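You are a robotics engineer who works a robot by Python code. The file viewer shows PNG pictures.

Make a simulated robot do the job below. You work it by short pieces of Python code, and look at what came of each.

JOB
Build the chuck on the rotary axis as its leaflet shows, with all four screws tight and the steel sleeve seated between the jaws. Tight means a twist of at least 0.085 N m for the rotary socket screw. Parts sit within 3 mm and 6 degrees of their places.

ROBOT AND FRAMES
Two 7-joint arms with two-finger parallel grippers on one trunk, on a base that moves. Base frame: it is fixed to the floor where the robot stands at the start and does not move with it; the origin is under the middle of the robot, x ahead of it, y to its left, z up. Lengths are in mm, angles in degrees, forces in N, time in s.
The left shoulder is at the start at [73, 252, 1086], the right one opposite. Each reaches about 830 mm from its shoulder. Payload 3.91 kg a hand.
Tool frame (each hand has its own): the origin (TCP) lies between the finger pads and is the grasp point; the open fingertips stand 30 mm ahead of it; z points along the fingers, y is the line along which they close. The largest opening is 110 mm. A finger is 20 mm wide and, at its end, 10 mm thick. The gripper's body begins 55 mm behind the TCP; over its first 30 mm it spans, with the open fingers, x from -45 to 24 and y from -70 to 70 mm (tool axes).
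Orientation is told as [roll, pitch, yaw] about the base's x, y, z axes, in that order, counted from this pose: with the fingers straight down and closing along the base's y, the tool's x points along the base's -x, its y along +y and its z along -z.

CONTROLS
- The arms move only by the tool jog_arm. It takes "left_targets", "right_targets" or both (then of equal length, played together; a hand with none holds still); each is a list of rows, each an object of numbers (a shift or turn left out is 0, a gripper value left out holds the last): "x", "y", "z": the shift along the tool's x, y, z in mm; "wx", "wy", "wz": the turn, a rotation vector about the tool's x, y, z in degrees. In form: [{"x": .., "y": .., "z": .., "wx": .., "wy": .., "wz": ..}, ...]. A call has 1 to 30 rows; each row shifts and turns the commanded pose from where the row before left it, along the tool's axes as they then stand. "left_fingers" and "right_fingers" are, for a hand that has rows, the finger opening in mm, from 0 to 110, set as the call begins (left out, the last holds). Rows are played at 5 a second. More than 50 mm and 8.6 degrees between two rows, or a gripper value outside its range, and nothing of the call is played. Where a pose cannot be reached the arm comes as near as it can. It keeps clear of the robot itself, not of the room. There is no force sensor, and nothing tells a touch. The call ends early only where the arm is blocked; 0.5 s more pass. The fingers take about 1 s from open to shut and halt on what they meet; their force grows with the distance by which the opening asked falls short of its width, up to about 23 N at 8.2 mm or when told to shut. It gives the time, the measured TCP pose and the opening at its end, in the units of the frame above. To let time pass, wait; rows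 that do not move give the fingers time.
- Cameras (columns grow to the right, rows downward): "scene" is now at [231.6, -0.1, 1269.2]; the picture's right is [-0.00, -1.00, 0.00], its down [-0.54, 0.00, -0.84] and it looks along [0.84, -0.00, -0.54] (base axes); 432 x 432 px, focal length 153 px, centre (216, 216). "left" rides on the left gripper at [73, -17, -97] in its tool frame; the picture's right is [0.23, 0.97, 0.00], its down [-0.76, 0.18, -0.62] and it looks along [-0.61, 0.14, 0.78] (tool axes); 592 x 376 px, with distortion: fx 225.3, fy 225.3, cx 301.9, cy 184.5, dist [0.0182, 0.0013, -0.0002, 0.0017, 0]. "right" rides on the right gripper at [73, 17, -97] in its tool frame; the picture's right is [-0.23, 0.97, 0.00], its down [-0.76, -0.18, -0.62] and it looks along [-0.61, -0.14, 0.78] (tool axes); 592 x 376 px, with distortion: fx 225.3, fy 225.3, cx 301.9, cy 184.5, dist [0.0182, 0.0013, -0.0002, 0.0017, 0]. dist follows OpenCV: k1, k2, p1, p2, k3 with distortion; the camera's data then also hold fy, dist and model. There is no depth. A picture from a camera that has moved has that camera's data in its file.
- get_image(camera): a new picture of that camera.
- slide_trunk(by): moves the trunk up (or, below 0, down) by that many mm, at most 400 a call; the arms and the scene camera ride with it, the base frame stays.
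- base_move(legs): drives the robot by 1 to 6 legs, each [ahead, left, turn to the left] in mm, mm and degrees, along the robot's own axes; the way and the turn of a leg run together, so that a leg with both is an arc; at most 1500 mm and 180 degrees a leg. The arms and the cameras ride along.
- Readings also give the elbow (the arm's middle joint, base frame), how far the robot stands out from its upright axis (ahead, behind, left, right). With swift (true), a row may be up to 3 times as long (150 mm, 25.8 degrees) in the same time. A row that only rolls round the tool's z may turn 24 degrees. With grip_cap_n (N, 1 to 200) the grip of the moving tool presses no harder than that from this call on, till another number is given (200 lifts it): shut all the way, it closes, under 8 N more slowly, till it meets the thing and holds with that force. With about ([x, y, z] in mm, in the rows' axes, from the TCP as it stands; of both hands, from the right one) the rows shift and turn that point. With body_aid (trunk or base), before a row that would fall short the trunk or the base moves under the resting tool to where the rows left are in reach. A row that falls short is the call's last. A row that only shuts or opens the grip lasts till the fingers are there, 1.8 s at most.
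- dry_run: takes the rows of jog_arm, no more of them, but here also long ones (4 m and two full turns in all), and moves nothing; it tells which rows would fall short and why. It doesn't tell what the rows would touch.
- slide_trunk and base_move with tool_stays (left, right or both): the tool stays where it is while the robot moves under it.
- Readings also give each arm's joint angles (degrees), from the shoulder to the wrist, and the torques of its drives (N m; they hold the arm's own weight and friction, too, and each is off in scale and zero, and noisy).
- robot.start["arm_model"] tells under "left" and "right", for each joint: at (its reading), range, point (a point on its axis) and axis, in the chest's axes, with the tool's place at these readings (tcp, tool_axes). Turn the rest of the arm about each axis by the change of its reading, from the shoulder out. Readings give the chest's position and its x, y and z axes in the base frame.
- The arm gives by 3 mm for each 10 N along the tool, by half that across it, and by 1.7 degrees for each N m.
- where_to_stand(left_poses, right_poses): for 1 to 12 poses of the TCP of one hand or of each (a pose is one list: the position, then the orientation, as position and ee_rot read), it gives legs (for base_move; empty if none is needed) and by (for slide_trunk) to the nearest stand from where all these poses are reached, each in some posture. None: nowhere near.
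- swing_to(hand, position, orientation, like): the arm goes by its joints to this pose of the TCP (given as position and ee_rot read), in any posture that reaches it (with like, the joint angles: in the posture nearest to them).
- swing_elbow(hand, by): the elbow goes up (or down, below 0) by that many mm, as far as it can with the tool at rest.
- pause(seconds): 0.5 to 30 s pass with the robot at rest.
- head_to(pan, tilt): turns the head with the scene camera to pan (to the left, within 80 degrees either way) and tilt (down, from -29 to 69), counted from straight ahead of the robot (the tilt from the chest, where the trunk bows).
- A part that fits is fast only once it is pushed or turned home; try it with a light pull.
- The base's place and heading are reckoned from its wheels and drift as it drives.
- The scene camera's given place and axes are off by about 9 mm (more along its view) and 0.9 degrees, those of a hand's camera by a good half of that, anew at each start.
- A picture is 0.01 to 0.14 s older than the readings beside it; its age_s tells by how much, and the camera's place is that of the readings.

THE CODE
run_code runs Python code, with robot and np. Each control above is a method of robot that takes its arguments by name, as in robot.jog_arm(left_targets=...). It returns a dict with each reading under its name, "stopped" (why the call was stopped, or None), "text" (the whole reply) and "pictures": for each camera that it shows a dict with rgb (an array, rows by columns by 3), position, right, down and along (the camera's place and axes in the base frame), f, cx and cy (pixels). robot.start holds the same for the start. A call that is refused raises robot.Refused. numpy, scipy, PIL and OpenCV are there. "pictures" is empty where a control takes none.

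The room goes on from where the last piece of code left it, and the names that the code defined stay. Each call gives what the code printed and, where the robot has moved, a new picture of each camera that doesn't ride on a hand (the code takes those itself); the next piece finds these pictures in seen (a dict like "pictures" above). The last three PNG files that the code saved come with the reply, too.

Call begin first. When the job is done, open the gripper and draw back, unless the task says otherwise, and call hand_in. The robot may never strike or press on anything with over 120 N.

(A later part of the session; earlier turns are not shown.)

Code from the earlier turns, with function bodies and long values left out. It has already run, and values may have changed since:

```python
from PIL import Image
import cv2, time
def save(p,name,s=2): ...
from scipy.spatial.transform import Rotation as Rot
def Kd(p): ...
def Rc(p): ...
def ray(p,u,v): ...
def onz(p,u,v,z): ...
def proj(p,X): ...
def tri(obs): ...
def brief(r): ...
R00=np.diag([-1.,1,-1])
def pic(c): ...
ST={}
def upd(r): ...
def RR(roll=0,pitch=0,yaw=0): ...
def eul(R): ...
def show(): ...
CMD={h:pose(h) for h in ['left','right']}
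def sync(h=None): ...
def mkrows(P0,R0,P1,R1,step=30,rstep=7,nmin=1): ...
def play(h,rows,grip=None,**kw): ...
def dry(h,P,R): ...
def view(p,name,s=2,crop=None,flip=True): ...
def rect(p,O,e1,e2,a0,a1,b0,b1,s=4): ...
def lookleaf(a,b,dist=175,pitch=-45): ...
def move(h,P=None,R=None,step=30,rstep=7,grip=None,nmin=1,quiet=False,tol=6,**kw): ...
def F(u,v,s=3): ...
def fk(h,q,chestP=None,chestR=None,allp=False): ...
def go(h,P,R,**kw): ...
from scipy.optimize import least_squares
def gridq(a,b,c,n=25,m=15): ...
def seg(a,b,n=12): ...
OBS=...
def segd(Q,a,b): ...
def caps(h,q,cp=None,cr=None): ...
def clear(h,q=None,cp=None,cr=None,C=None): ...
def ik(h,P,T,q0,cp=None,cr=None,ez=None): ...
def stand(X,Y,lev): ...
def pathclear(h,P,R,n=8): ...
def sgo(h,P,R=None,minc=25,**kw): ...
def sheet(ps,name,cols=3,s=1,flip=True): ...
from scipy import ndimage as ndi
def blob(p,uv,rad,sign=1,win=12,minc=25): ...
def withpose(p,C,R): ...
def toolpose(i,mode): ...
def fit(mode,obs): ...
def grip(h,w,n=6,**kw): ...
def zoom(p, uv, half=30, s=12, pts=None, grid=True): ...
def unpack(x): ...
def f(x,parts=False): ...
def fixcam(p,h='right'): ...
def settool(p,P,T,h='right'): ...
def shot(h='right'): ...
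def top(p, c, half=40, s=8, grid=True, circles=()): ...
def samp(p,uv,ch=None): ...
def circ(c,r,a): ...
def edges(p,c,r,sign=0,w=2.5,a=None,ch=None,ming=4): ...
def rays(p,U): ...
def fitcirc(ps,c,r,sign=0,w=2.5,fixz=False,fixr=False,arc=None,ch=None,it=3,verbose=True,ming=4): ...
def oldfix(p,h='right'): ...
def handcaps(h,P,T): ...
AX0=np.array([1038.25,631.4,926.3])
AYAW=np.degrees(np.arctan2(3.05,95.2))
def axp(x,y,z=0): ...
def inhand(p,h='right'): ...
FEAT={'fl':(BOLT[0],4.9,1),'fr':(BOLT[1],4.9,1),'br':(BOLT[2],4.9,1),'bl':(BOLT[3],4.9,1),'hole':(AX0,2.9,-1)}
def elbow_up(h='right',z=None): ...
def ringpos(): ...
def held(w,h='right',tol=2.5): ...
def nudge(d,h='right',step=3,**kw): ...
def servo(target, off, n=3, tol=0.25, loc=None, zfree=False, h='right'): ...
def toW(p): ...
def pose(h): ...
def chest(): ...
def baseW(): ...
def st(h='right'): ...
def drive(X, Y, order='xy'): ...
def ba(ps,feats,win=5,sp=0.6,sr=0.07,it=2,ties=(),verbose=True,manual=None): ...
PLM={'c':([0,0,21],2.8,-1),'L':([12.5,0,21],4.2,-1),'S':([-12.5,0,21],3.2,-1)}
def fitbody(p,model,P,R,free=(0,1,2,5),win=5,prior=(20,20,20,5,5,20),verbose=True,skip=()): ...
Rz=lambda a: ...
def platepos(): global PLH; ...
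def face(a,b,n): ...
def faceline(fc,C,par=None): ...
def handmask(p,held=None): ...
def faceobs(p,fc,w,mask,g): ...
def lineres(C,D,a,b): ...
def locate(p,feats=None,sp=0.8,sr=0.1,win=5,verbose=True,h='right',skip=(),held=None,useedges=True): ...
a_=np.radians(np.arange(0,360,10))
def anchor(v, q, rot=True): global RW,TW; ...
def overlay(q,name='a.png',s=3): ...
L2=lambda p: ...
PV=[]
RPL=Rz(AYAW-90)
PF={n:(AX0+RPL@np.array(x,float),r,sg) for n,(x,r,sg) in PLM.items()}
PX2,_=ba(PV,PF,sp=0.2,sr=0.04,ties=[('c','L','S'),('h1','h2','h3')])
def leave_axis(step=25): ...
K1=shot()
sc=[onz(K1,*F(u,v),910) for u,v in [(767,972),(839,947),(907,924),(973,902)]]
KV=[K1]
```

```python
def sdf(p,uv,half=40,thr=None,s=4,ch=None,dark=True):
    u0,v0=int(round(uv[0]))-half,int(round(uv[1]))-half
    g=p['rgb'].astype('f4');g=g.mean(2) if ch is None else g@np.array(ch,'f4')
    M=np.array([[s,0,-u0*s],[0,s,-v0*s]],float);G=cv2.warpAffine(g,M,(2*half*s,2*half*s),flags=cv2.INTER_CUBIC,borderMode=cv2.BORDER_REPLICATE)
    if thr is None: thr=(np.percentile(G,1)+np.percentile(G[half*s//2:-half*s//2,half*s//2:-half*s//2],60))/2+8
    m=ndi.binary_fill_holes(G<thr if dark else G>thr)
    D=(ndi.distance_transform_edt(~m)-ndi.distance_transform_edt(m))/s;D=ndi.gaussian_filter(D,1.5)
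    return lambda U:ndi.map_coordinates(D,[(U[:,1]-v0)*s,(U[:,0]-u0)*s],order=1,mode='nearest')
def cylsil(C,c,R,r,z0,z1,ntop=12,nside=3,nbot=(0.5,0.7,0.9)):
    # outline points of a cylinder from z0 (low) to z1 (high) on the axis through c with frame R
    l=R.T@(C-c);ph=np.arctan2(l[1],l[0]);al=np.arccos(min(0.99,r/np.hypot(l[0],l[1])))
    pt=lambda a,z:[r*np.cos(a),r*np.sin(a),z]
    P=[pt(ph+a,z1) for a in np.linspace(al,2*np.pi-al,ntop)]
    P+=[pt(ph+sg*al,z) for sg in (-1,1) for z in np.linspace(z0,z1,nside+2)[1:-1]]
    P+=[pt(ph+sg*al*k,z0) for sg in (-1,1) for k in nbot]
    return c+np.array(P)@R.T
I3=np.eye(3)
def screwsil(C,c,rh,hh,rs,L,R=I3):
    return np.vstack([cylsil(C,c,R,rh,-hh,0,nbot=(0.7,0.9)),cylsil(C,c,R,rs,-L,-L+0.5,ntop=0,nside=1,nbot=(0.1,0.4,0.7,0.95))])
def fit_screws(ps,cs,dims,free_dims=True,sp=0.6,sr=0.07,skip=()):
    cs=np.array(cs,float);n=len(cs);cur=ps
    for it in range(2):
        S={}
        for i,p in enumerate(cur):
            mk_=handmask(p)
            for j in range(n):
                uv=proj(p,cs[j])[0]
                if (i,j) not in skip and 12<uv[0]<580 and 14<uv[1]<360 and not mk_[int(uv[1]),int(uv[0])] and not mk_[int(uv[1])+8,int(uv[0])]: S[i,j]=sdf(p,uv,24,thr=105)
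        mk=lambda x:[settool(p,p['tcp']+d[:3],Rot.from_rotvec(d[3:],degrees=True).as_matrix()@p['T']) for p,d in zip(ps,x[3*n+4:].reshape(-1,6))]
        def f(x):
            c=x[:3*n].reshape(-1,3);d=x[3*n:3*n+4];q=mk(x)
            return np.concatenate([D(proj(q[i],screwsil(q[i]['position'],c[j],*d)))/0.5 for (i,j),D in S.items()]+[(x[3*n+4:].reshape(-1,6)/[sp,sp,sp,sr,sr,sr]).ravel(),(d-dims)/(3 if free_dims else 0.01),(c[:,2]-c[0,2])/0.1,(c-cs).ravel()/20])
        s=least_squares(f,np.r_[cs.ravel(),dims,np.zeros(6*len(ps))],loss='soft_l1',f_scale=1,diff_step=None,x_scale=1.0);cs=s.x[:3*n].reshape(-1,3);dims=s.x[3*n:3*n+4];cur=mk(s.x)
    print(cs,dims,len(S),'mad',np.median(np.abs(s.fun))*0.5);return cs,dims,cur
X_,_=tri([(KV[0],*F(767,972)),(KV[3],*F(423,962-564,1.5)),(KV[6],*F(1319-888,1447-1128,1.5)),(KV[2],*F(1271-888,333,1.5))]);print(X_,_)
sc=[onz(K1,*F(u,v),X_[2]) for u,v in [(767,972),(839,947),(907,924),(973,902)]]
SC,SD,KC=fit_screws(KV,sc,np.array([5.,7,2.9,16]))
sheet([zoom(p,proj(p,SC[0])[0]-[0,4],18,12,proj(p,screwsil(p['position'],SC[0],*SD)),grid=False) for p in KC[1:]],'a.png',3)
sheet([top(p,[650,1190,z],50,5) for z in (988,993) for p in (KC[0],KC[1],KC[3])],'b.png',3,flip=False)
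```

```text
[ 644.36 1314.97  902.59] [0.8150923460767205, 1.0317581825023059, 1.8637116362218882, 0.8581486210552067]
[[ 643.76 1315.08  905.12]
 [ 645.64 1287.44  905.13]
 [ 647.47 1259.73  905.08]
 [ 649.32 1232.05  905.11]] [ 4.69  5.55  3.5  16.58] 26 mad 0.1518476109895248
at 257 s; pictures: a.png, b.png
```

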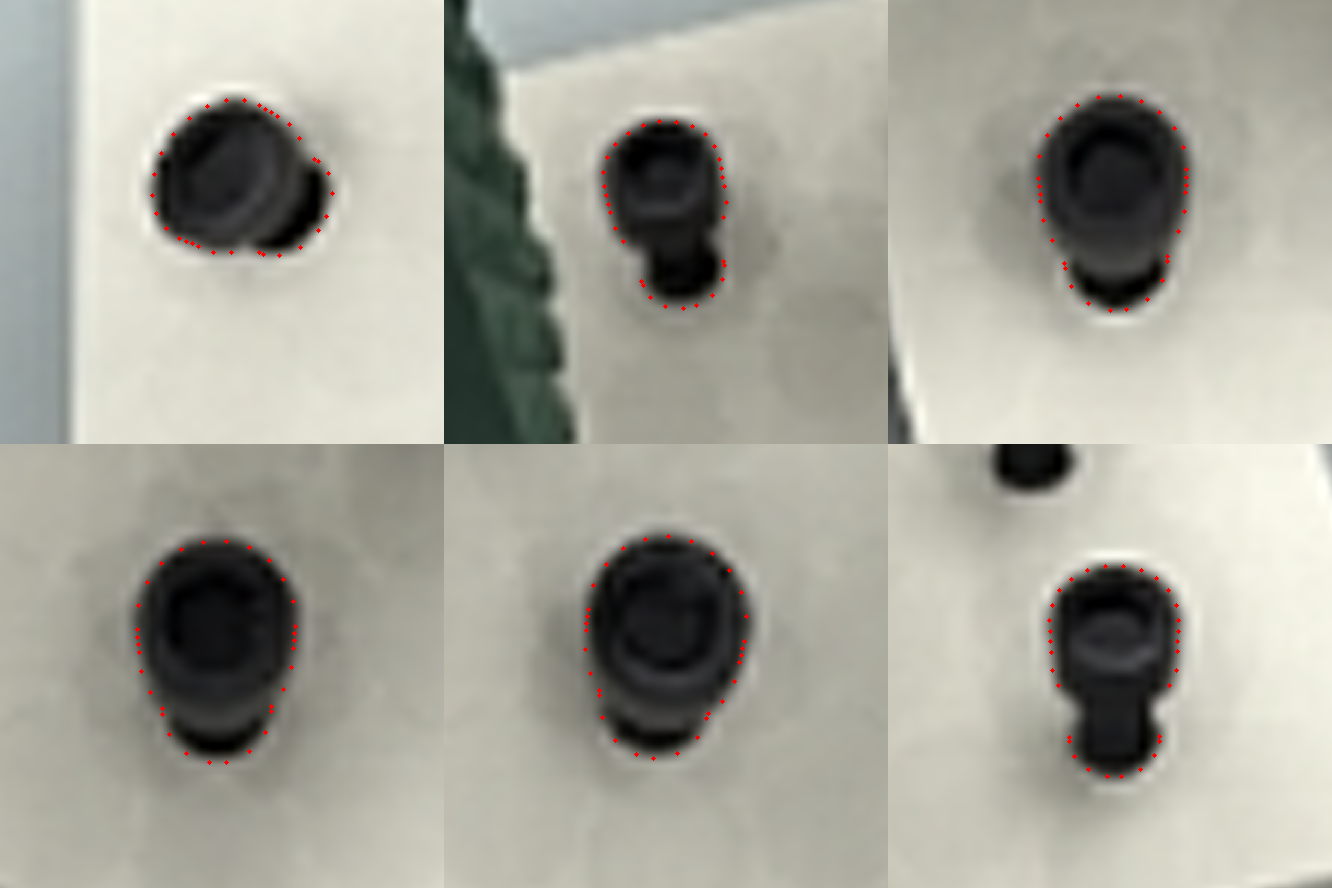

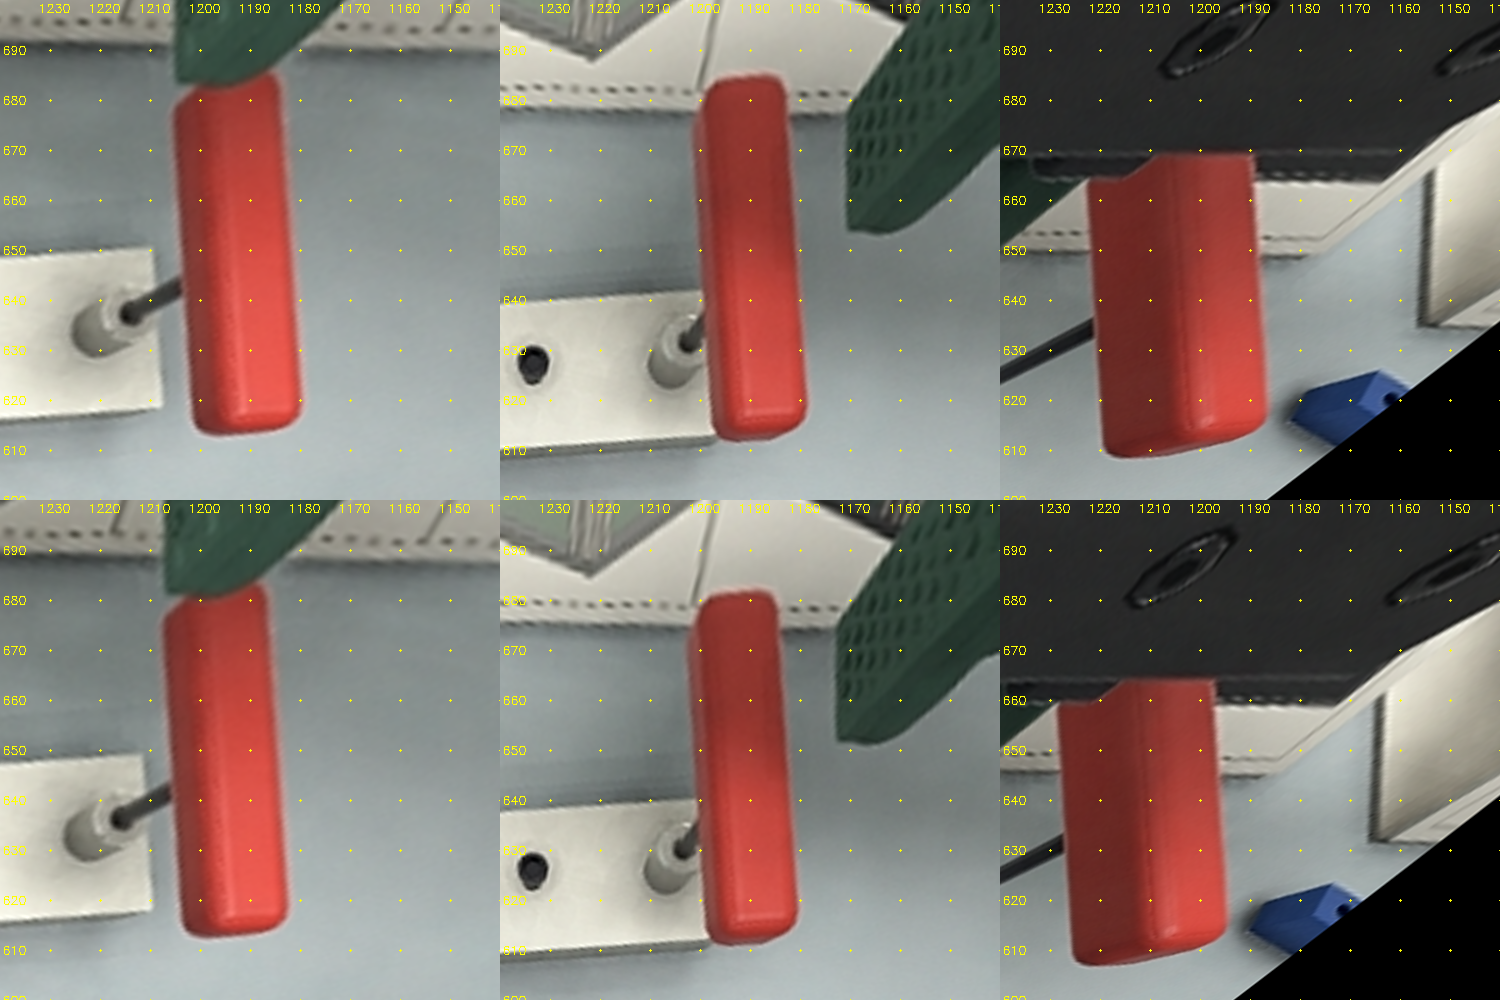

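```python
OBS['keyL']=np.vstack([seg([618,1184+d,z],[688,1189+d,z]) for d in (-8,8) for z in (965,983)])
PRESENT=[0,1,2,3]
def loc_block(p,sp=1.0,sr=0.12,verbose=True):
    mk=lambda x:settool(p,p['tcp']+x[:3],Rot.from_rotvec(x[3:],degrees=True).as_matrix()@p['T'])
    m=handmask(p);x=np.zeros(6);q=p
    for it in range(2):
        S={};B={}
        for j in range(4):
            c=SC[j] if j in PRESENT else SC[j]-[0,0,SD[3]]
            U=proj(q,screwsil(q['position'],SC[j],*SD)) if j in PRESENT else proj(q,c)
            if U[:,0].min()<8 or U[:,0].max()>583 or U[:,1].min()<6 or U[:,1].max()>360 or m[U[:,1].astype(int),U[:,0].astype(int)].mean()>0.15: continue
            if j in PRESENT: S[j]=sdf(q,U.mean(0),26,thr=105)
            else:
                b=blob(q,U[0],3.5*225/np.linalg.norm(c-q['position']),-1,9 if sp>2 else 5)
                if b is not None: B[j]=(c,b)
        def f(x):
            q=mk(x);return np.concatenate([D(proj(q,screwsil(q['position'],SC[j],*SD)))/0.5 for j,D in S.items()]+[(proj(q,c)[0]-b)/0.2 for c,b in B.values()]+[x[:3]/[sp,sp,min(sp,1.0)],x[3:]/sr])
        s=least_squares(f,x,loss='soft_l1');x=s.x;q=mk(x)
    if verbose: print('block',list(S),list(B),'corr',x,'mad',np.median(np.abs(s.fun)).round(2),'tcp',q['tcp'])
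    return q
grip('right',32)
RS=RR(0,0,-86.2)
sgo('right',[SC[0][0],SC[0][1],950],RS,step=20);st()
v=servo(SC[0]+[0,0,4],[0,0,-30],3,loc=loc_block)
v=servo(SC[0]+[0,0,-7.5],[0,0,-30],3,loc=loc_block)
Image.fromarray(zoom(v,(295,135),(70,60),8,grid=False)[::-1,::-1]).save('a.png')
```

```text
right at [ 643.23 1315.18  949.7 ] [  0.    -0.1  -86.35] err [-0.53  0.1  -0.3 ] [-0.1  -0.01 -0.15] grip 32.2
  elbow [ 613.49 1054.31 1297.3 ] q [130.3, 21.5, -124.3, 118.7, -83.8, 58.4, -4.2] [(81, 'body', 'keyL'), (94, 'body', 'keyL'), (101, 'neck', 'keyL')]
block [0, 1, 2] [] corr [ 0.45 -1.11 -0.19 -0.02  0.03  0.01] mad 0.28 tcp [ 643.51 1314.02  949.6 ]
   point [ 643.46 1313.95  919.6 ] error [  0.3    1.13 -10.48]
block [0, 1, 2] [] corr [-0.31 -0.44 -0.16 -0.09  0.02  0.06] mad 0.32 tcp [ 644.31 1315.2   940.16]
   point [ 644.25 1315.08  910.16] error [-0.49  0.   -1.03]
block [0, 1, 2] [] corr [-0.7  -0.64 -0.65 -0.17  0.02  0.05] mad 0.38 tcp [ 643.03 1314.41  938.2 ]
   point [ 642.98 1314.24  908.2 ] error [0.78 0.84 0.93]
block [0, 1, 2] [] corr [-0.68 -0.56 -0.42 -0.11  0.03  0.05] mad 0.3 tcp [ 643.05 1314.5   938.42]
   point [ 642.99 1314.36  908.42] error [  0.77   0.72 -10.8 ]
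block [0, 1] [] corr [-0.19 -2.01 -0.94 -0.11 -0.02 -0.  ] mad 0.44 tcp [ 644.08 1315.03  926.91]
   point [ 644.07 1314.89  896.91] error [-0.31  0.19  0.72]
block [0, 1] [] corr [-0.25 -2.08 -1.29 -0.11  0.03  0.11] mad 0.45 tcp [ 643.91 1314.45  927.08]
   point [ 643.87 1314.29  897.08] error [-0.11  0.79  0.55]
at 263 s; pictures: scene, a.png
```

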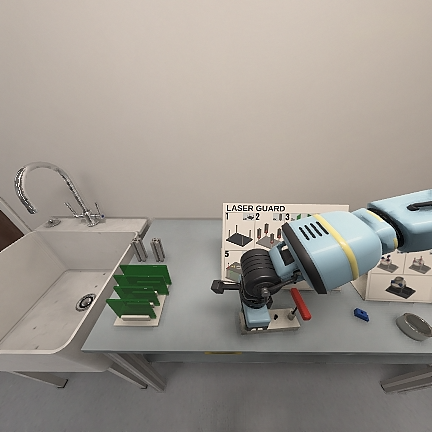

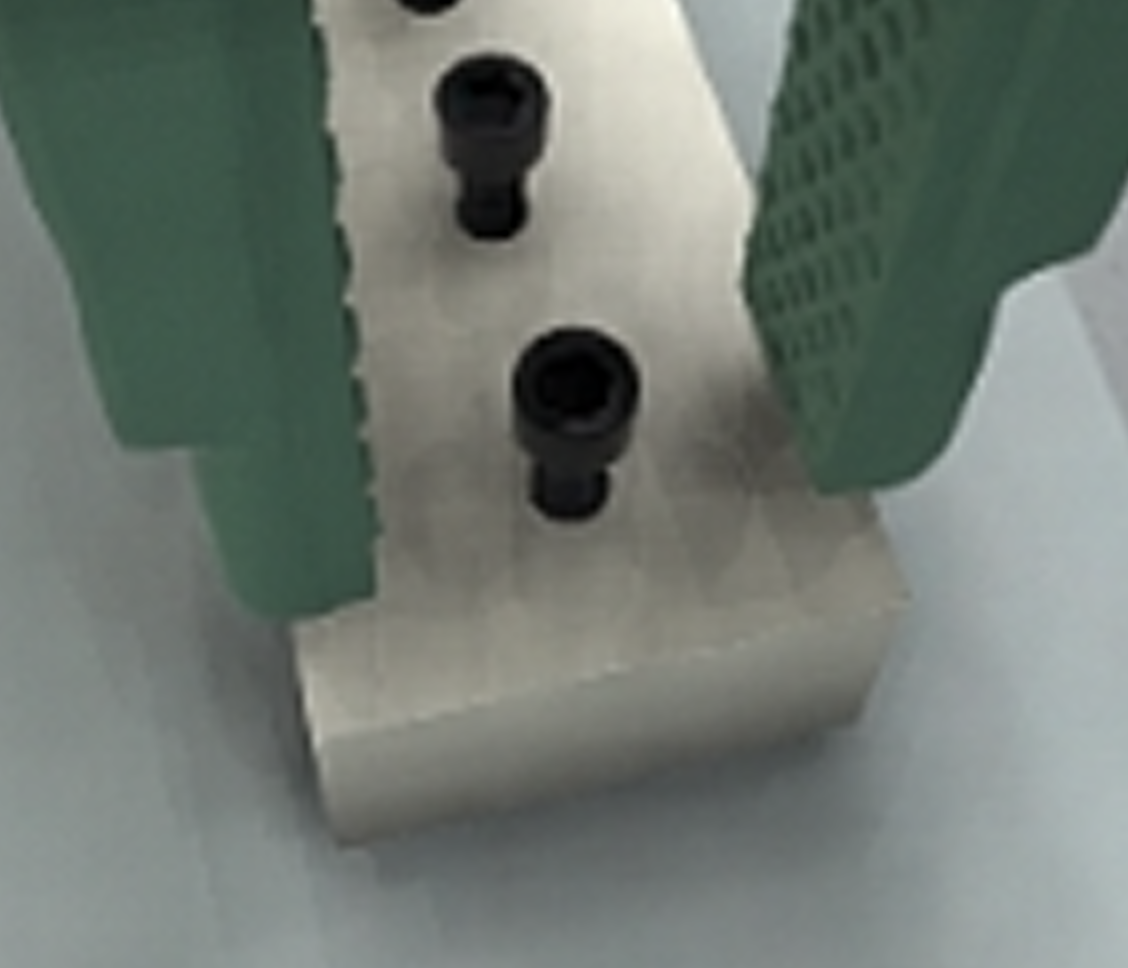

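```python
G0=v
print(grip('right',0,6));w=ST['right_grip_width'];G1=shot()
nudge([0,0,5],step=2.5);G2=shot();print(G2['tcp']-CMD['right'][0],ST['right_grip_width'])
nudge([0,0,25],step=4);G3=shot();print(G3['tcp']-CMD['right'][0],ST['right_grip_width'])
sheet([zoom(q,(295,120),(45,50),6,grid=False) for q in (G1,G2,G3)],'a.png',3)
```

```text
8.9
[0.2  0.19 1.96] 8.9
[-0.39 -0.55  0.56] 8.9
at 268 s; pictures: scene, a.png
```

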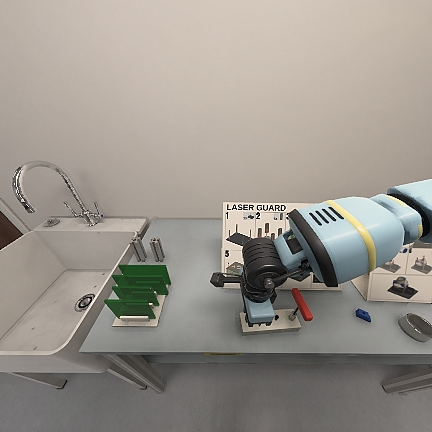

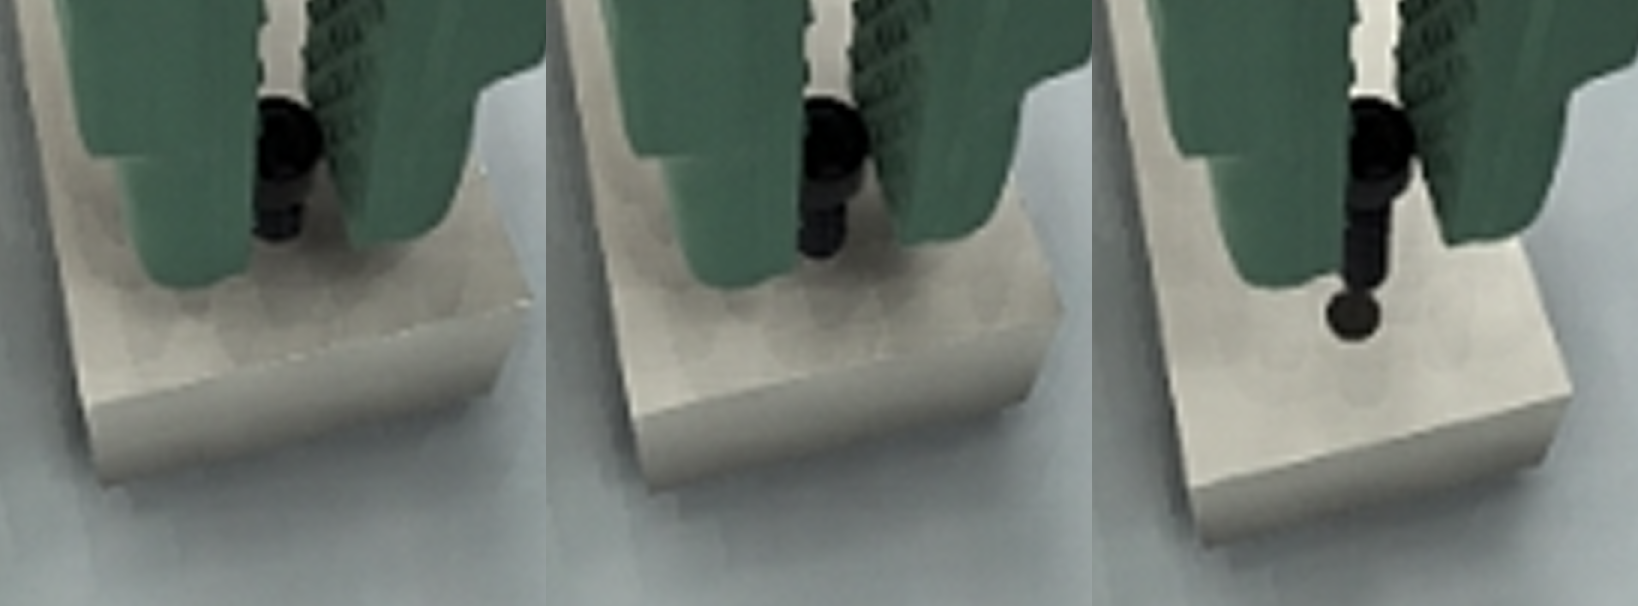

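```python
PRESENT=[1,2,3]
nudge([0,-8,20],step=6);G4=shot();hv=inhand(G4)
def edgeobs(p,U,Nn,w,sign=1,ming=6,ch=None,mask=None):
    t=np.arange(-w-1,w+1.01,0.1);Q=U[:,None]+Nn[:,None]*t[None,:,None]
    I=samp(p,Q,ch);G=ndi.gaussian_filter1d(I,4,axis=1,order=1)*10*sign
    k=G[:,10:-10].argmax(1)+10;i=np.arange(len(U));ok=(k>10)&(k<len(t)-11)&(G[i,k]>ming)
    if mask is not None: ok&=~mask[U[:,1].round().astype(int),U[:,0].round().astype(int)]
    return Q[i,k],ok
def green(p,dil=1):
    im=p['rgb'].astype(int);m=(im[...,1]>im[...,0]+10)&(im[...,1]>im[...,2]+4)&(im[...,0]<0.8*im[...,1])
    return ndi.binary_dilation(ndi.binary_opening(m),iterations=dil)
def heldsil(C,c,R,rh,rs,L,grow=0):
    a=cylsil(C,c,R,rh+grow,-5.5,grow,ntop=14,nside=2,nbot=())
    b=cylsil(C,c,R,rs+grow,-L-grow,-11,ntop=0,nside=8,nbot=(0.1,0.3,0.5,0.7,0.9))
    return np.vstack([a,b])
def fit_heldscrew(v,x0,free,name=None):
    # x = head top x,y,z, tilt about x, tilt about y, rh, rs, L
    hv=inhand(v);C=hv['position'];x=np.array(x0,float);m=green(v,1)
    sil=lambda x,g=0:heldsil(C,x[:3],Rot.from_rotvec([x[3],x[4],0],degrees=True).as_matrix(),x[5],x[6],x[7],g)
    for it,w_ in enumerate((3,2,1.2)):
        U=proj(hv,sil(x));Nn=proj(hv,sil(x,0.1))-U;Nn/=np.linalg.norm(Nn,axis=1)[:,None]
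        E,ok=edgeobs(hv,U,Nn,w_,1,8);ok&=~m[(E+Nn*1.5)[:,1].round().astype(int),(E+Nn*1.5)[:,0].round().astype(int)]
        def f(y):
            z=x.copy();z[free]=y;return np.r_[((proj(hv,sil(z))-E)*Nn).sum(1)[ok]/0.25,(y-np.array(x0)[free])/np.array([2,1,2,2,3,.3,.3,5])[free]]
        s=least_squares(f,x[free],loss='soft_l1');x[free]=s.x
    tip=x[:3]+Rot.from_rotvec([x[3],x[4],0],degrees=True).as_matrix()@[0,0,-x[7]]
    print('screw',x,'tip',tip,'n',ok.sum(),'mad px',(np.median(np.abs(s.fun))*0.25).round(2))
    im=zoom(hv,(296,122),(22,28),12,proj(hv,sil(x)),grid=False)
    if name: Image.fromarray(im[::-1,::-1]).save(name)
    return x,tip
hz=SC[0][2]-G0['tcp'][2];print('head in hand before closing',R00@G0['T'].T@(SC[0]-G0['tcp']))
SX,TIP=fit_heldscrew(G4,[-0.5,0,hz,0,0,4.75,2.7,33],[0,1,3,5,6,7],'a.png')
```

```text
head in hand before closing [ -0.75  -0.07 -21.95]
screw [ -0.1    0.59 -21.95  -1.3    0.     4.44   2.92  30.73] tip [ -0.1   -0.11 -52.68] n 23 mad px 0.1
at 269 s; pictures: scene, a.png
```

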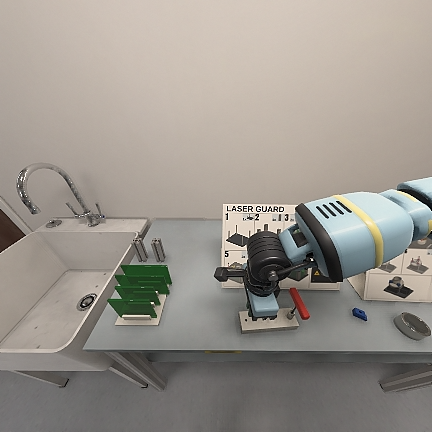

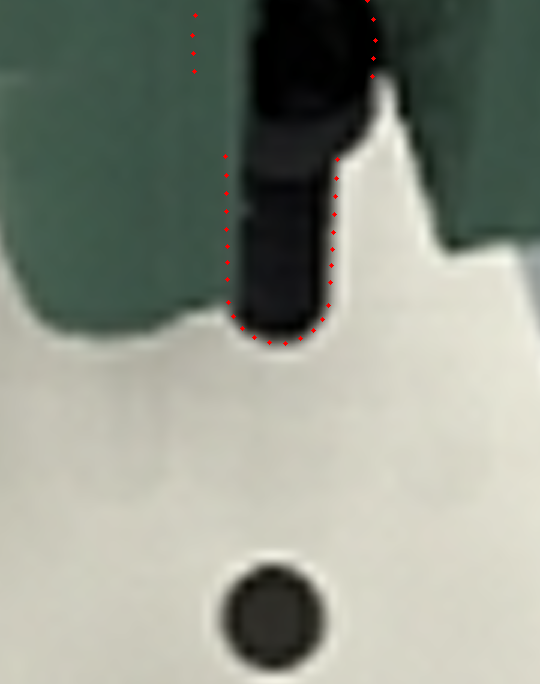

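```python
def to_axis(w=None,step=15,X=470,Y=760):
    chk=(lambda:held(w)) if w is not None else (lambda:None)
    b,_=baseW();P,R=CMD['right']
    sgo('right',[P[0],P[1],max(P[2],1060)],step=step,quiet=True);chk()
    sgo('right',[b[0]+455,b[1]-170,1240],RR(0,0,-10),step=step,rstep=6,quiet=True);chk()
    drive(X,Y,'yx');sync();chk()
    sgo('right',[1005,600,1215],RR(0,0,-10),step=step,quiet=True);chk()
    upd(robot.swing_elbow(hand='right',by=30))
    sgo('right',[1028,590,1070],RR(0,0,0),step=step,quiet=True);chk()
    v=shot();q=locate(v,sp=8,sr=0.3,win=10,feats={k:FEAT[k] for k in ('fl','fr','br','bl')});v2=locate(settool(v,q['tcp'],q['T']),sp=2,sr=0.2,win=3)
    anchor(v,v2);upd(robot.swing_elbow(hand='right',by=60));st();return v2
HELD=np.vstack([circ([0,0,-20],6,a_),circ([0,0,-54],4,a_)])
q=to_axis(w);overlay(q)
```

```text
base [473.29 740.68] -0.45 right-cmd [-3.58  3.45 -0.2 ]
locate ['fr', 'br'] edges [21, 3, 5, 11, 26, 27] corr [3.42 2.62 0.47 0.01 0.05 0.04] sd [0.79 0.71 0.3 ] maxres 0.06 tcp [1030.21  592.13 1071.99] tcp-cmd [2.21 2.13 1.99]
locate ['fr', 'br', 'c', 'S', 'h1', 'h2', 'h3'] edges [21, 3, 5, 11, 26, 27] corr [-0.07 -0.05  0.03  0.01 -0.01  0.02] sd [0.2  0.18 0.21] maxres 0.25 tcp [1030.14  592.08 1072.02] tcp-cmd [2.14 2.08 2.02]
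anchored by [3.36 2.57 0.  ] 0.05
  elbow [ 799.09  415.59 1363.9 ] q [141.3, 16.1, -136.1, 80.5, -49.3, 66.0, -138.0] [(75, 'cam', 'leafA'), (83, 'wrist', 'wall'), (87, 'body', 'wall')]
at 288 s; pictures: scene, a.png
```

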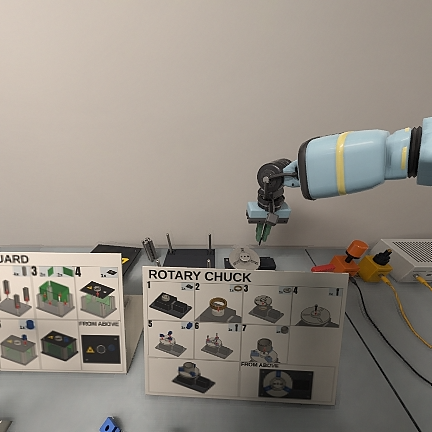

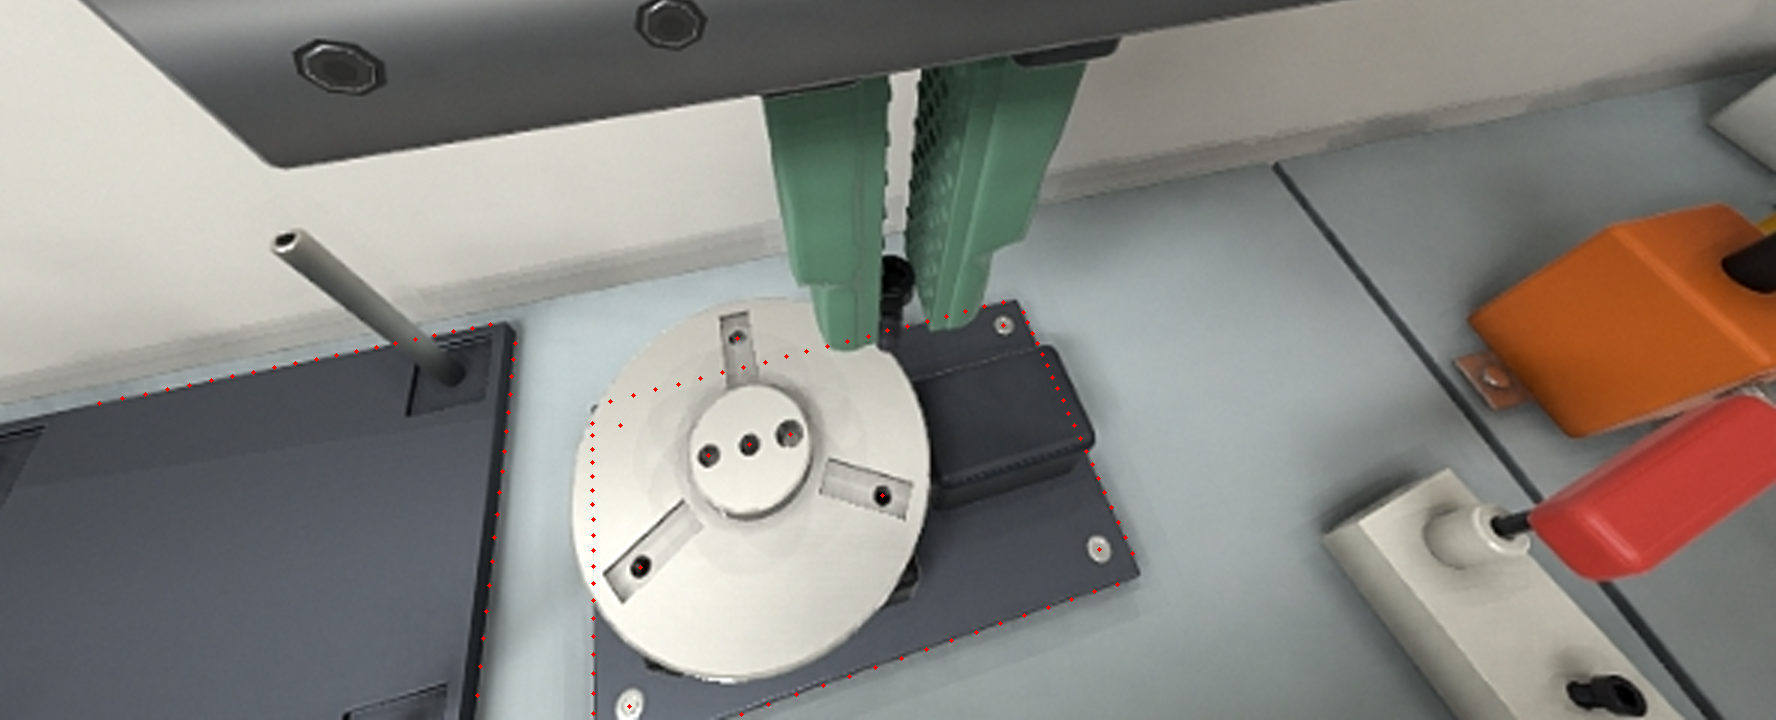

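```python
HC=PX2['c']
sgo('right',[HC[0],HC[1],1022],RR(0,0,30),step=12);held(w);st()
v=shot();SX2,TIP=fit_heldscrew(v,SX,[0,1,3,4],None)
v=servo(HC+[0,0,9],TIP,3,loc=L2)
v=servo(HC+[0,0,2.0],TIP,4,loc=L2,tol=0.2)
Image.fromarray(zoom(v,(296,122),(35,35),14,np.vstack([proj(v,circ(HC,3.3,a_[::3]))]),grid=False)[::-1,::-1]).save('a.png')
```

```text
right at [1038.91  631.72 1023.6 ] [-0.4 -0.2 30. ] err [ 0.99 -0.09  1.6 ] [-0.25 -0.37  0.  ] grip 8.9
  elbow [ 831.39  417.9  1297.3 ] q [127.1, 16.7, -119.4, 76.5, -66.5, 72.0, -158.6] [(55, 'body', 'wall'), (60, 'body', 'wall'), (64, 'wrist', 'wall')]
screw [ -0.17   0.48 -21.95  -0.78  -0.18   4.44   2.92  30.73] tip [ -0.08   0.06 -52.68] n 22 mad px 0.05
locate ['fl', 'br', 'c', 'h2', 'h3'] edges [11, 6, 6, 31, 28, 6] corr [-1.06 -0.18  0.2   0.06 -0.04 -0.04] sd [0.14 0.15 0.18] maxres 0.28 tcp [1037.82  631.44 1023.62] tcp-cmd [-0.1  -0.38  1.62]
   point [1038.1   631.35  970.94] error [ -0.18   0.47 -13.5 ]
locate ['fl', 'br', 'L', 'h2', 'h3'] edges [4, 11, 8, 6, 31, 29, 4] corr [ 0.01 -1.53  0.05  0.01 -0.02  0.02] sd [0.15 0.16 0.18] maxres 0.57 tcp [1037.96  630.67 1010.23] tcp-cmd [ 0.23 -1.62  1.73]
   point [1038.12  630.64  957.55] error [-0.21  1.17 -0.1 ]
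locate ['fl', 'br', 'L', 'h2', 'h3'] edges [4, 11, 7, 6, 31, 26, 4] corr [ 0.02 -0.69  1.4  -0.01 -0.05  0.02] sd [0.15 0.14 0.18] maxres 0.41 tcp [1037.92  632.15 1010.22] tcp-cmd [ 0.4  -1.31  1.82]
   point [1038.17  632.15  957.53] error [-0.25 -0.34 -0.09]
locate ['fl', 'br', 'L', 'h2', 'h3'] edges [4, 11, 7, 6, 31, 25, 4] corr [ 0.02 -0.69  1.41 -0.01 -0.05  0.02] sd [0.15 0.14 0.18] maxres 0.41 tcp [1037.93  632.15 1010.23] tcp-cmd [ 0.4  -1.31  1.83]
   point [1038.17  632.15  957.55] error [-0.25 -0.34 -7.1 ]
locate ['fl', 'br', 'h2', 'h3'] edges [7, 10, 6, 6, 31, 24] corr [-0.04 -0.4   1.34 -0.02 -0.03 -0.02] sd [0.13 0.22 0.16] maxres 0.23 tcp [1036.96  632.47 1002.93] tcp-cmd [-0.32 -0.66  1.63]
   point [1037.2   632.43  950.24] error [ 0.71 -0.61  0.2 ]
locate ['fl', 'br', 'L', 'h2', 'h3'] edges [4, 10, 7, 6, 31, 21] corr [-0.62 -0.62  1.16  0.   -0.07  0.01] sd [0.14 0.14 0.18] maxres 0.48 tcp [1037.58  631.45 1003.41] tcp-cmd [-0.41 -1.06  1.91]
   point [1037.78  631.45  950.72] error [ 0.14  0.37 -0.28]
locate ['fl', 'br', 'h2', 'h3'] edges [4, 10, 7, 6, 31, 26] corr [-0.56 -0.41  1.15 -0.06 -0.05 -0.  ] sd [0.14 0.23 0.21] maxres 0.28 tcp [1037.62  631.64 1003.51] tcp-cmd [-0.51 -1.24  2.28]
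   point [1037.81  631.58  950.83] error [ 0.1   0.23 -0.38]
at 294 s; pictures: scene, a.png
```

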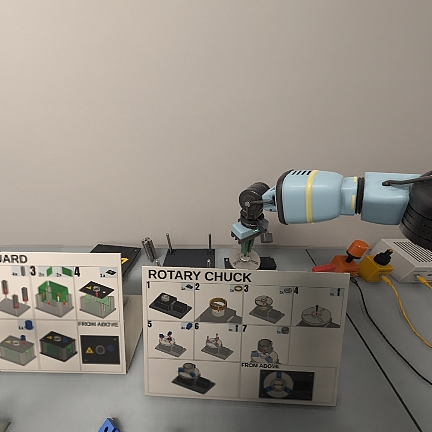

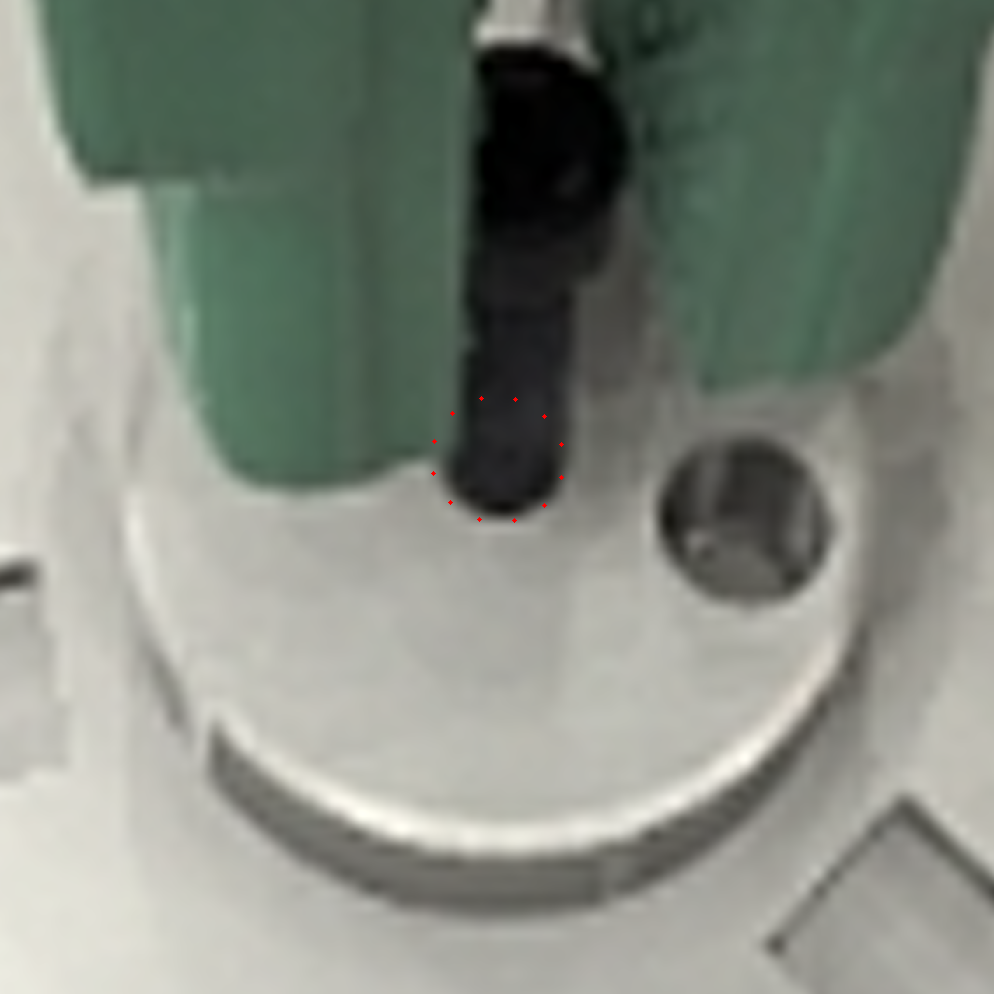

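```python
def L3(p): return locate(p,sp=1.5,sr=0.12,win=4,verbose=False,skip=SKIP)
SKIP=['c','L','S']
def headmask(v): return v['rgb'][128:152,285:306].astype(float).mean(2)
def feed(steps,lim=1.2,loc=L3,keep=None,stepv=1.0):
    v=loc(shot());e0=v['tcp']-CMD['right'][0];out=[v]
    for dz in steps:
        d=np.array([0,0,dz],float)
        if keep is not None: d[:2]=np.clip(0.6*(np.array(keep)[:2]-v['tcp'][:2]),-0.5,0.5)
        nudge(d,step=stepv);v=loc(shot());lag=v['tcp']-CMD['right'][0]-e0;out.append(v)
        print('tcp',v['tcp'],'lag',lag,'grip',ST['right_grip_width'],clear('right')[0])
        if lag[2]>lim: break
    return out
O=feed([-2,-1.5,-1.5,-3])
sheet([zoom(q,(296,128),(25,30),7,grid=False) for q in O],'a.png',5)
```

```text
tcp [1037.88  631.63 1000.82] lag [ 0.27 -0.   -0.7 ] grip 8.9 (54, 'body', 'wall')
tcp [1037.71  631.55  998.92] lag [ 0.1  -0.09 -1.11] grip 8.9 (55, 'body', 'wall')
tcp [1037.79  631.43  997.47] lag [ 0.18 -0.21 -1.05] grip 8.9 (55, 'body', 'wall')
tcp [1037.65  631.54  994.45] lag [ 0.04 -0.09 -1.07] grip 8.9 (55, 'body', 'wall')
at 297 s; pictures: scene, a.png
```

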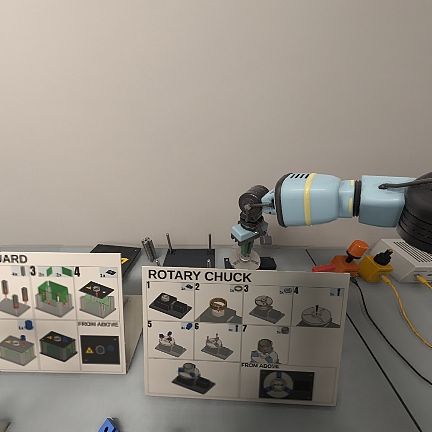

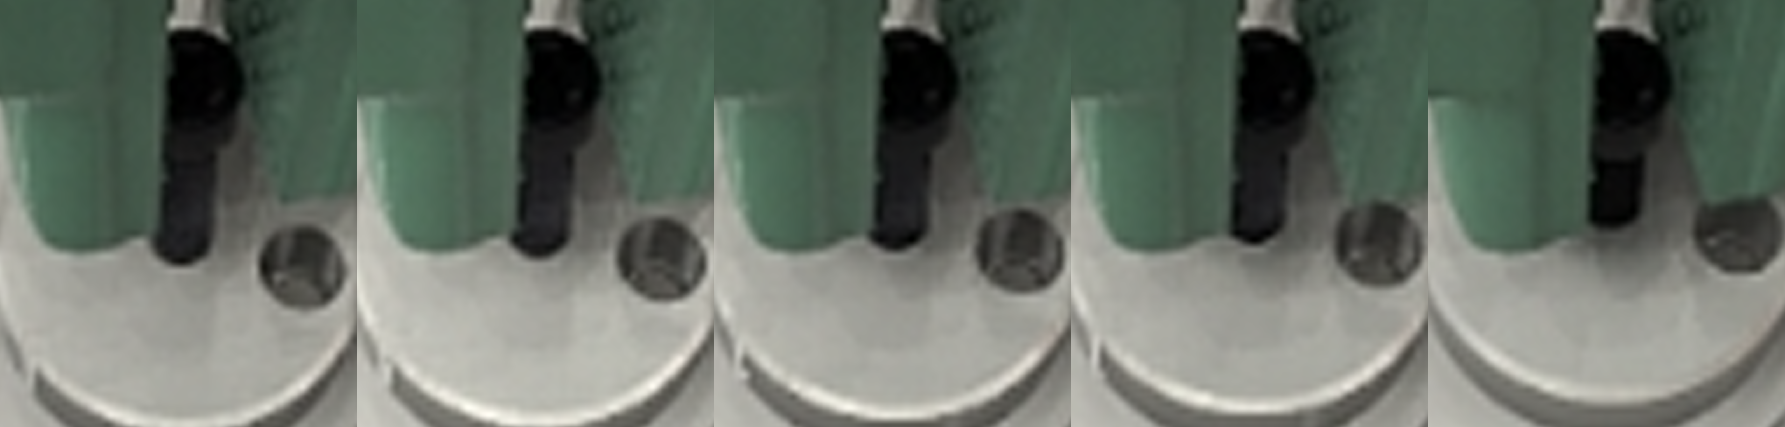

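```python
O=feed([-4,-3,-2,-2,-1.5,-1.5,-1,-1,-1],keep=[HC[0]-0.1,HC[1]])
sheet([zoom(q,(296,132),(25,30),7,grid=False) for q in O],'a.png',5)
```

```text
tcp [1037.55  631.34  990.83] lag [-0.19 -0.37  0.38] grip 8.9 (55, 'body', 'wall')
tcp [1037.44  631.5   987.77] lag [-0.47 -0.49  0.32] grip 8.9 (54, 'fore', 'leafA')
tcp [1038.05  632.12  986.22] lag [-0.08 -0.07  0.77] grip 8.9 (53, 'fore', 'leafA')
tcp [1037.85  631.64  983.39] lag [-0.14 -0.36 -0.06] grip 8.9 (50, 'fore', 'leafA')
tcp [1037.6   631.55  982.81] lag [-0.37 -0.55  0.87] grip 8.8 (50, 'fore', 'leafA')
tcp [1037.57  631.59  982.85] lag [-0.53 -0.67  2.4 ] grip 8.8 (50, 'fore', 'leafA')
at 302 s; pictures: scene, a.png
```

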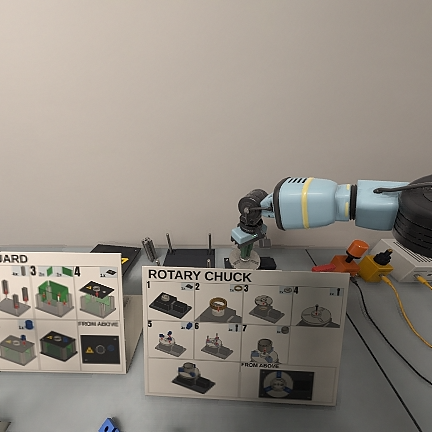

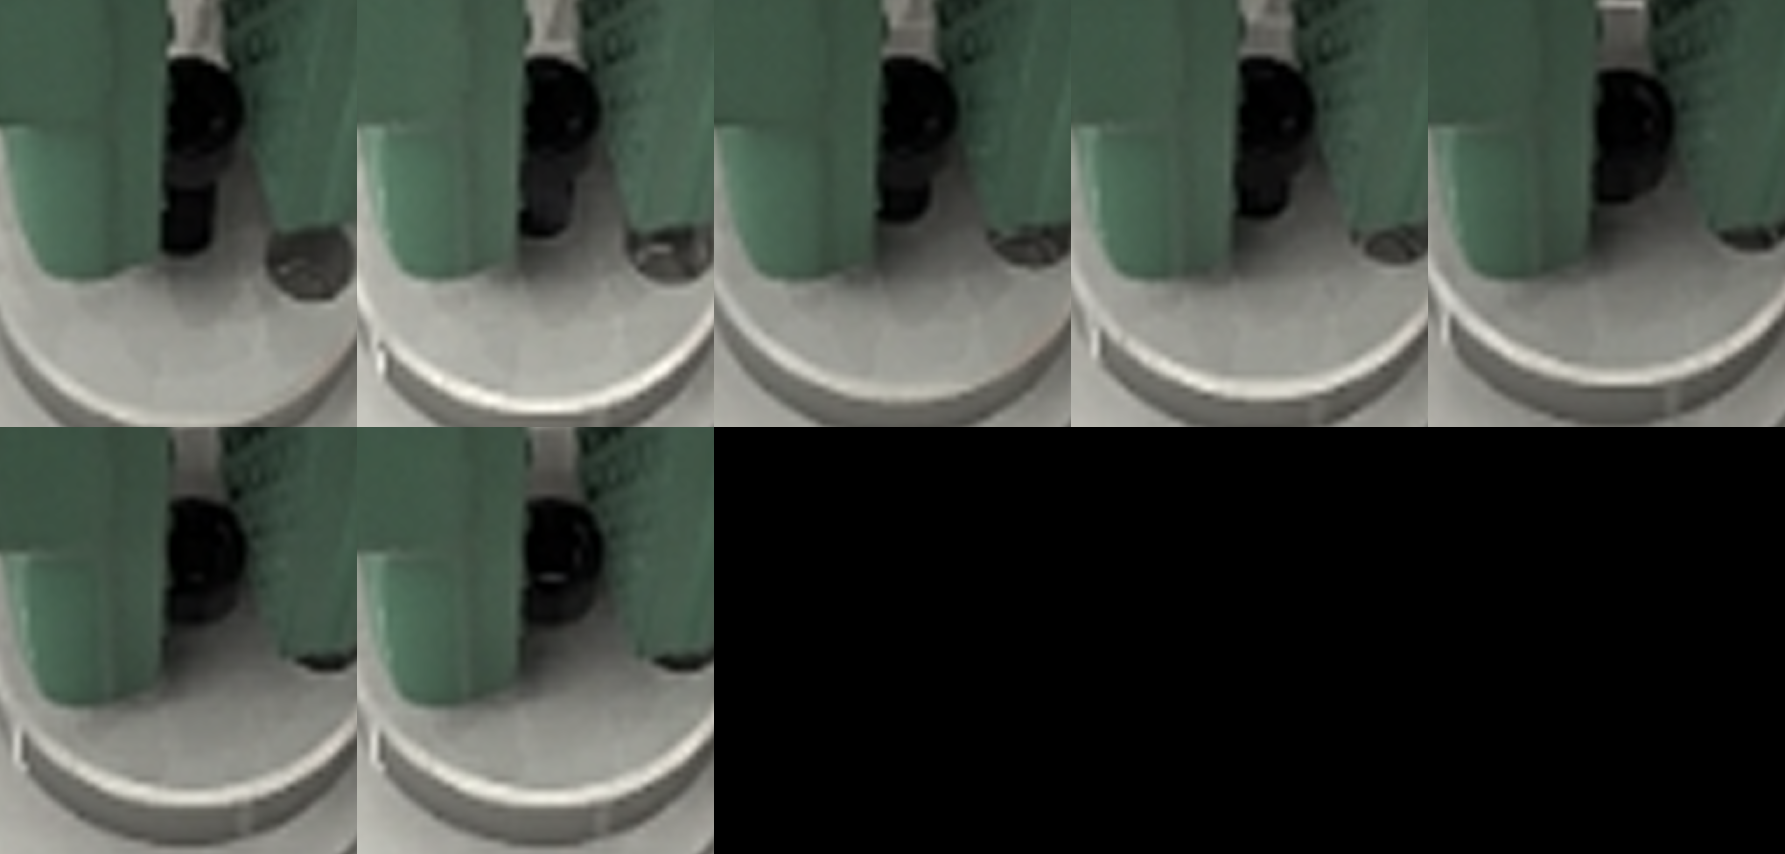

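```python
def roll(deg,dz=0,step=20,h='right',**kw):
    # deg>0: clockwise seen from above
    n=int(np.ceil(abs(deg)/step));P,R=CMD[h]
    rows=[dict(wz=deg/n) for i in range(n)]
    if dz: 
        n=int(np.ceil(abs(deg)/8.4));rows=[dict(wz=deg/n,z=-dz/n) for i in range(n)]
    r=play(h,rows,**kw);CMD[h]=(P-R[:,2]*dz,R@Rz(deg))
    Pm,Rm=pose(h);er=Rot.from_matrix(Rm@CMD[h][1].T).as_rotvec(degrees=True)
    if r['stopped'] or 'out of reach' in r['text']: print(r['text'][300:]);raise RuntimeError('roll fell short')
    return er
def yaw(h='right'): return eul(CMD[h][1])[2]
O=[L3(shot())]
for i in range(5):
    er=roll(60,step=15);v=L3(shot());O.append(v)
    print(round(yaw()),'tcp',v['tcp'],'lag',v['tcp']-CMD['right'][0],'rot err',er,'sd',v['sd'][:3],'grip',ST['right_grip_width'],'q7',ST['right_joint angles'][6],'t7',ST['right_joint torques'][6],clear('right')[0])
    if clear('right')[0][0]<20: break
sheet([zoom(q,(296,132),(25,30),7,grid=False) for q in O],'a.png',6)
```

```text
-30 tcp [1037.9   631.51  982.57] lag [-0.68 -2.08  3.34] rot err [-0.1  -0.17 -0.1 ] sd [0.13 0.12 0.14] grip 8.6 q7 -99.0 t7 -0.05 (55, 'body', 'wall')
-90 tcp [1037.76  631.61  982.26] lag [-0.82 -1.98  3.03] rot err [-0.3 -0.3  0.2] sd [0.18 0.15 0.21] grip 8.6 q7 -39.4 t7 -0.15 (47, 'body', 'wall')
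-150 tcp [1037.06  631.68  982.13] lag [-1.52 -1.91  2.91] rot err [-0.1   0.17  0.1 ] sd [0.29 0.18 0.16] grip 8.9 q7 20.2 t7 -0.1 (21, 'cam', 'wall')
150 tcp [1037.14  631.88  981.66] lag [-1.44 -1.72  2.43] rot err [-0.06 -0.31  0.1 ] sd [0.15 0.12 0.21] grip 8.9 q7 80.4 t7 -0.09 (44, 'cam', 'wall')
90 tcp [1037.52  631.78  981.35] lag [-1.06 -1.82  2.13] rot err [-0.2 -0.3 -0.2] sd [0.13 0.11 0.28] grip 8.9 q7 139.5 t7 -0.08 (46, 'body', 'wall')
at 308 s; pictures: scene
```

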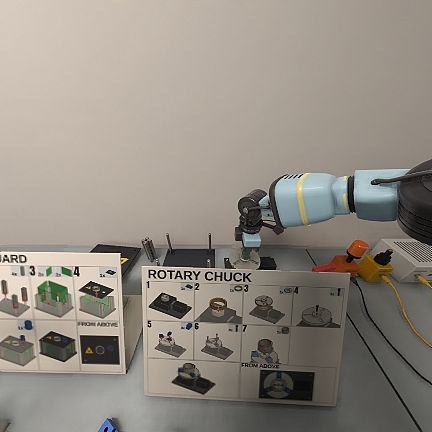

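```python
nudge([0,0,3.5],step=1);v=L3(shot());print('tcp',v['tcp'],'lag',v['tcp']-CMD['right'][0]);O.append(v)
nudge([0,0,-2.2],step=1);v=L3(shot());print('tcp',v['tcp'],'lag',v['tcp']-CMD['right'][0])
grip('right',26,4);HELD=None;v=L3(shot());O.append(v);print('tcp',v['tcp'],'lag',v['tcp']-CMD['right'][0])
Q=[v]
for i in range(3):
    roll(-100,step=24);Q.append(L3(shot()));print(round(yaw()),Q[-1]['tcp'],Q[-1]['tcp']-CMD['right'][0],clear('right')[0])
sheet([zoom(q,(296,132),(25,30),7,grid=False) for q in O+Q],'a.png',4)
```

```text
tcp [1037.54  631.74  981.4 ] lag [-1.04 -1.86 -1.32]
tcp [1037.62  631.81  981.26] lag [-0.97 -1.79  0.74]
tcp [1038.67  631.89  981.36] lag [ 0.09 -1.71  0.84]
-170 [1037.86  632.43  981.71] [-0.72 -1.16  1.18] (23, 'cam', 'wall')
-70 [1038.34  631.91  982.01] [-0.25 -1.69  1.48] (34, 'fore', 'leafA')
30 [1038.46  632.16  981.75] [-0.12 -1.44  1.23] (22, 'fore', 'leafA')
at 315 s; pictures: scene, a.png
```

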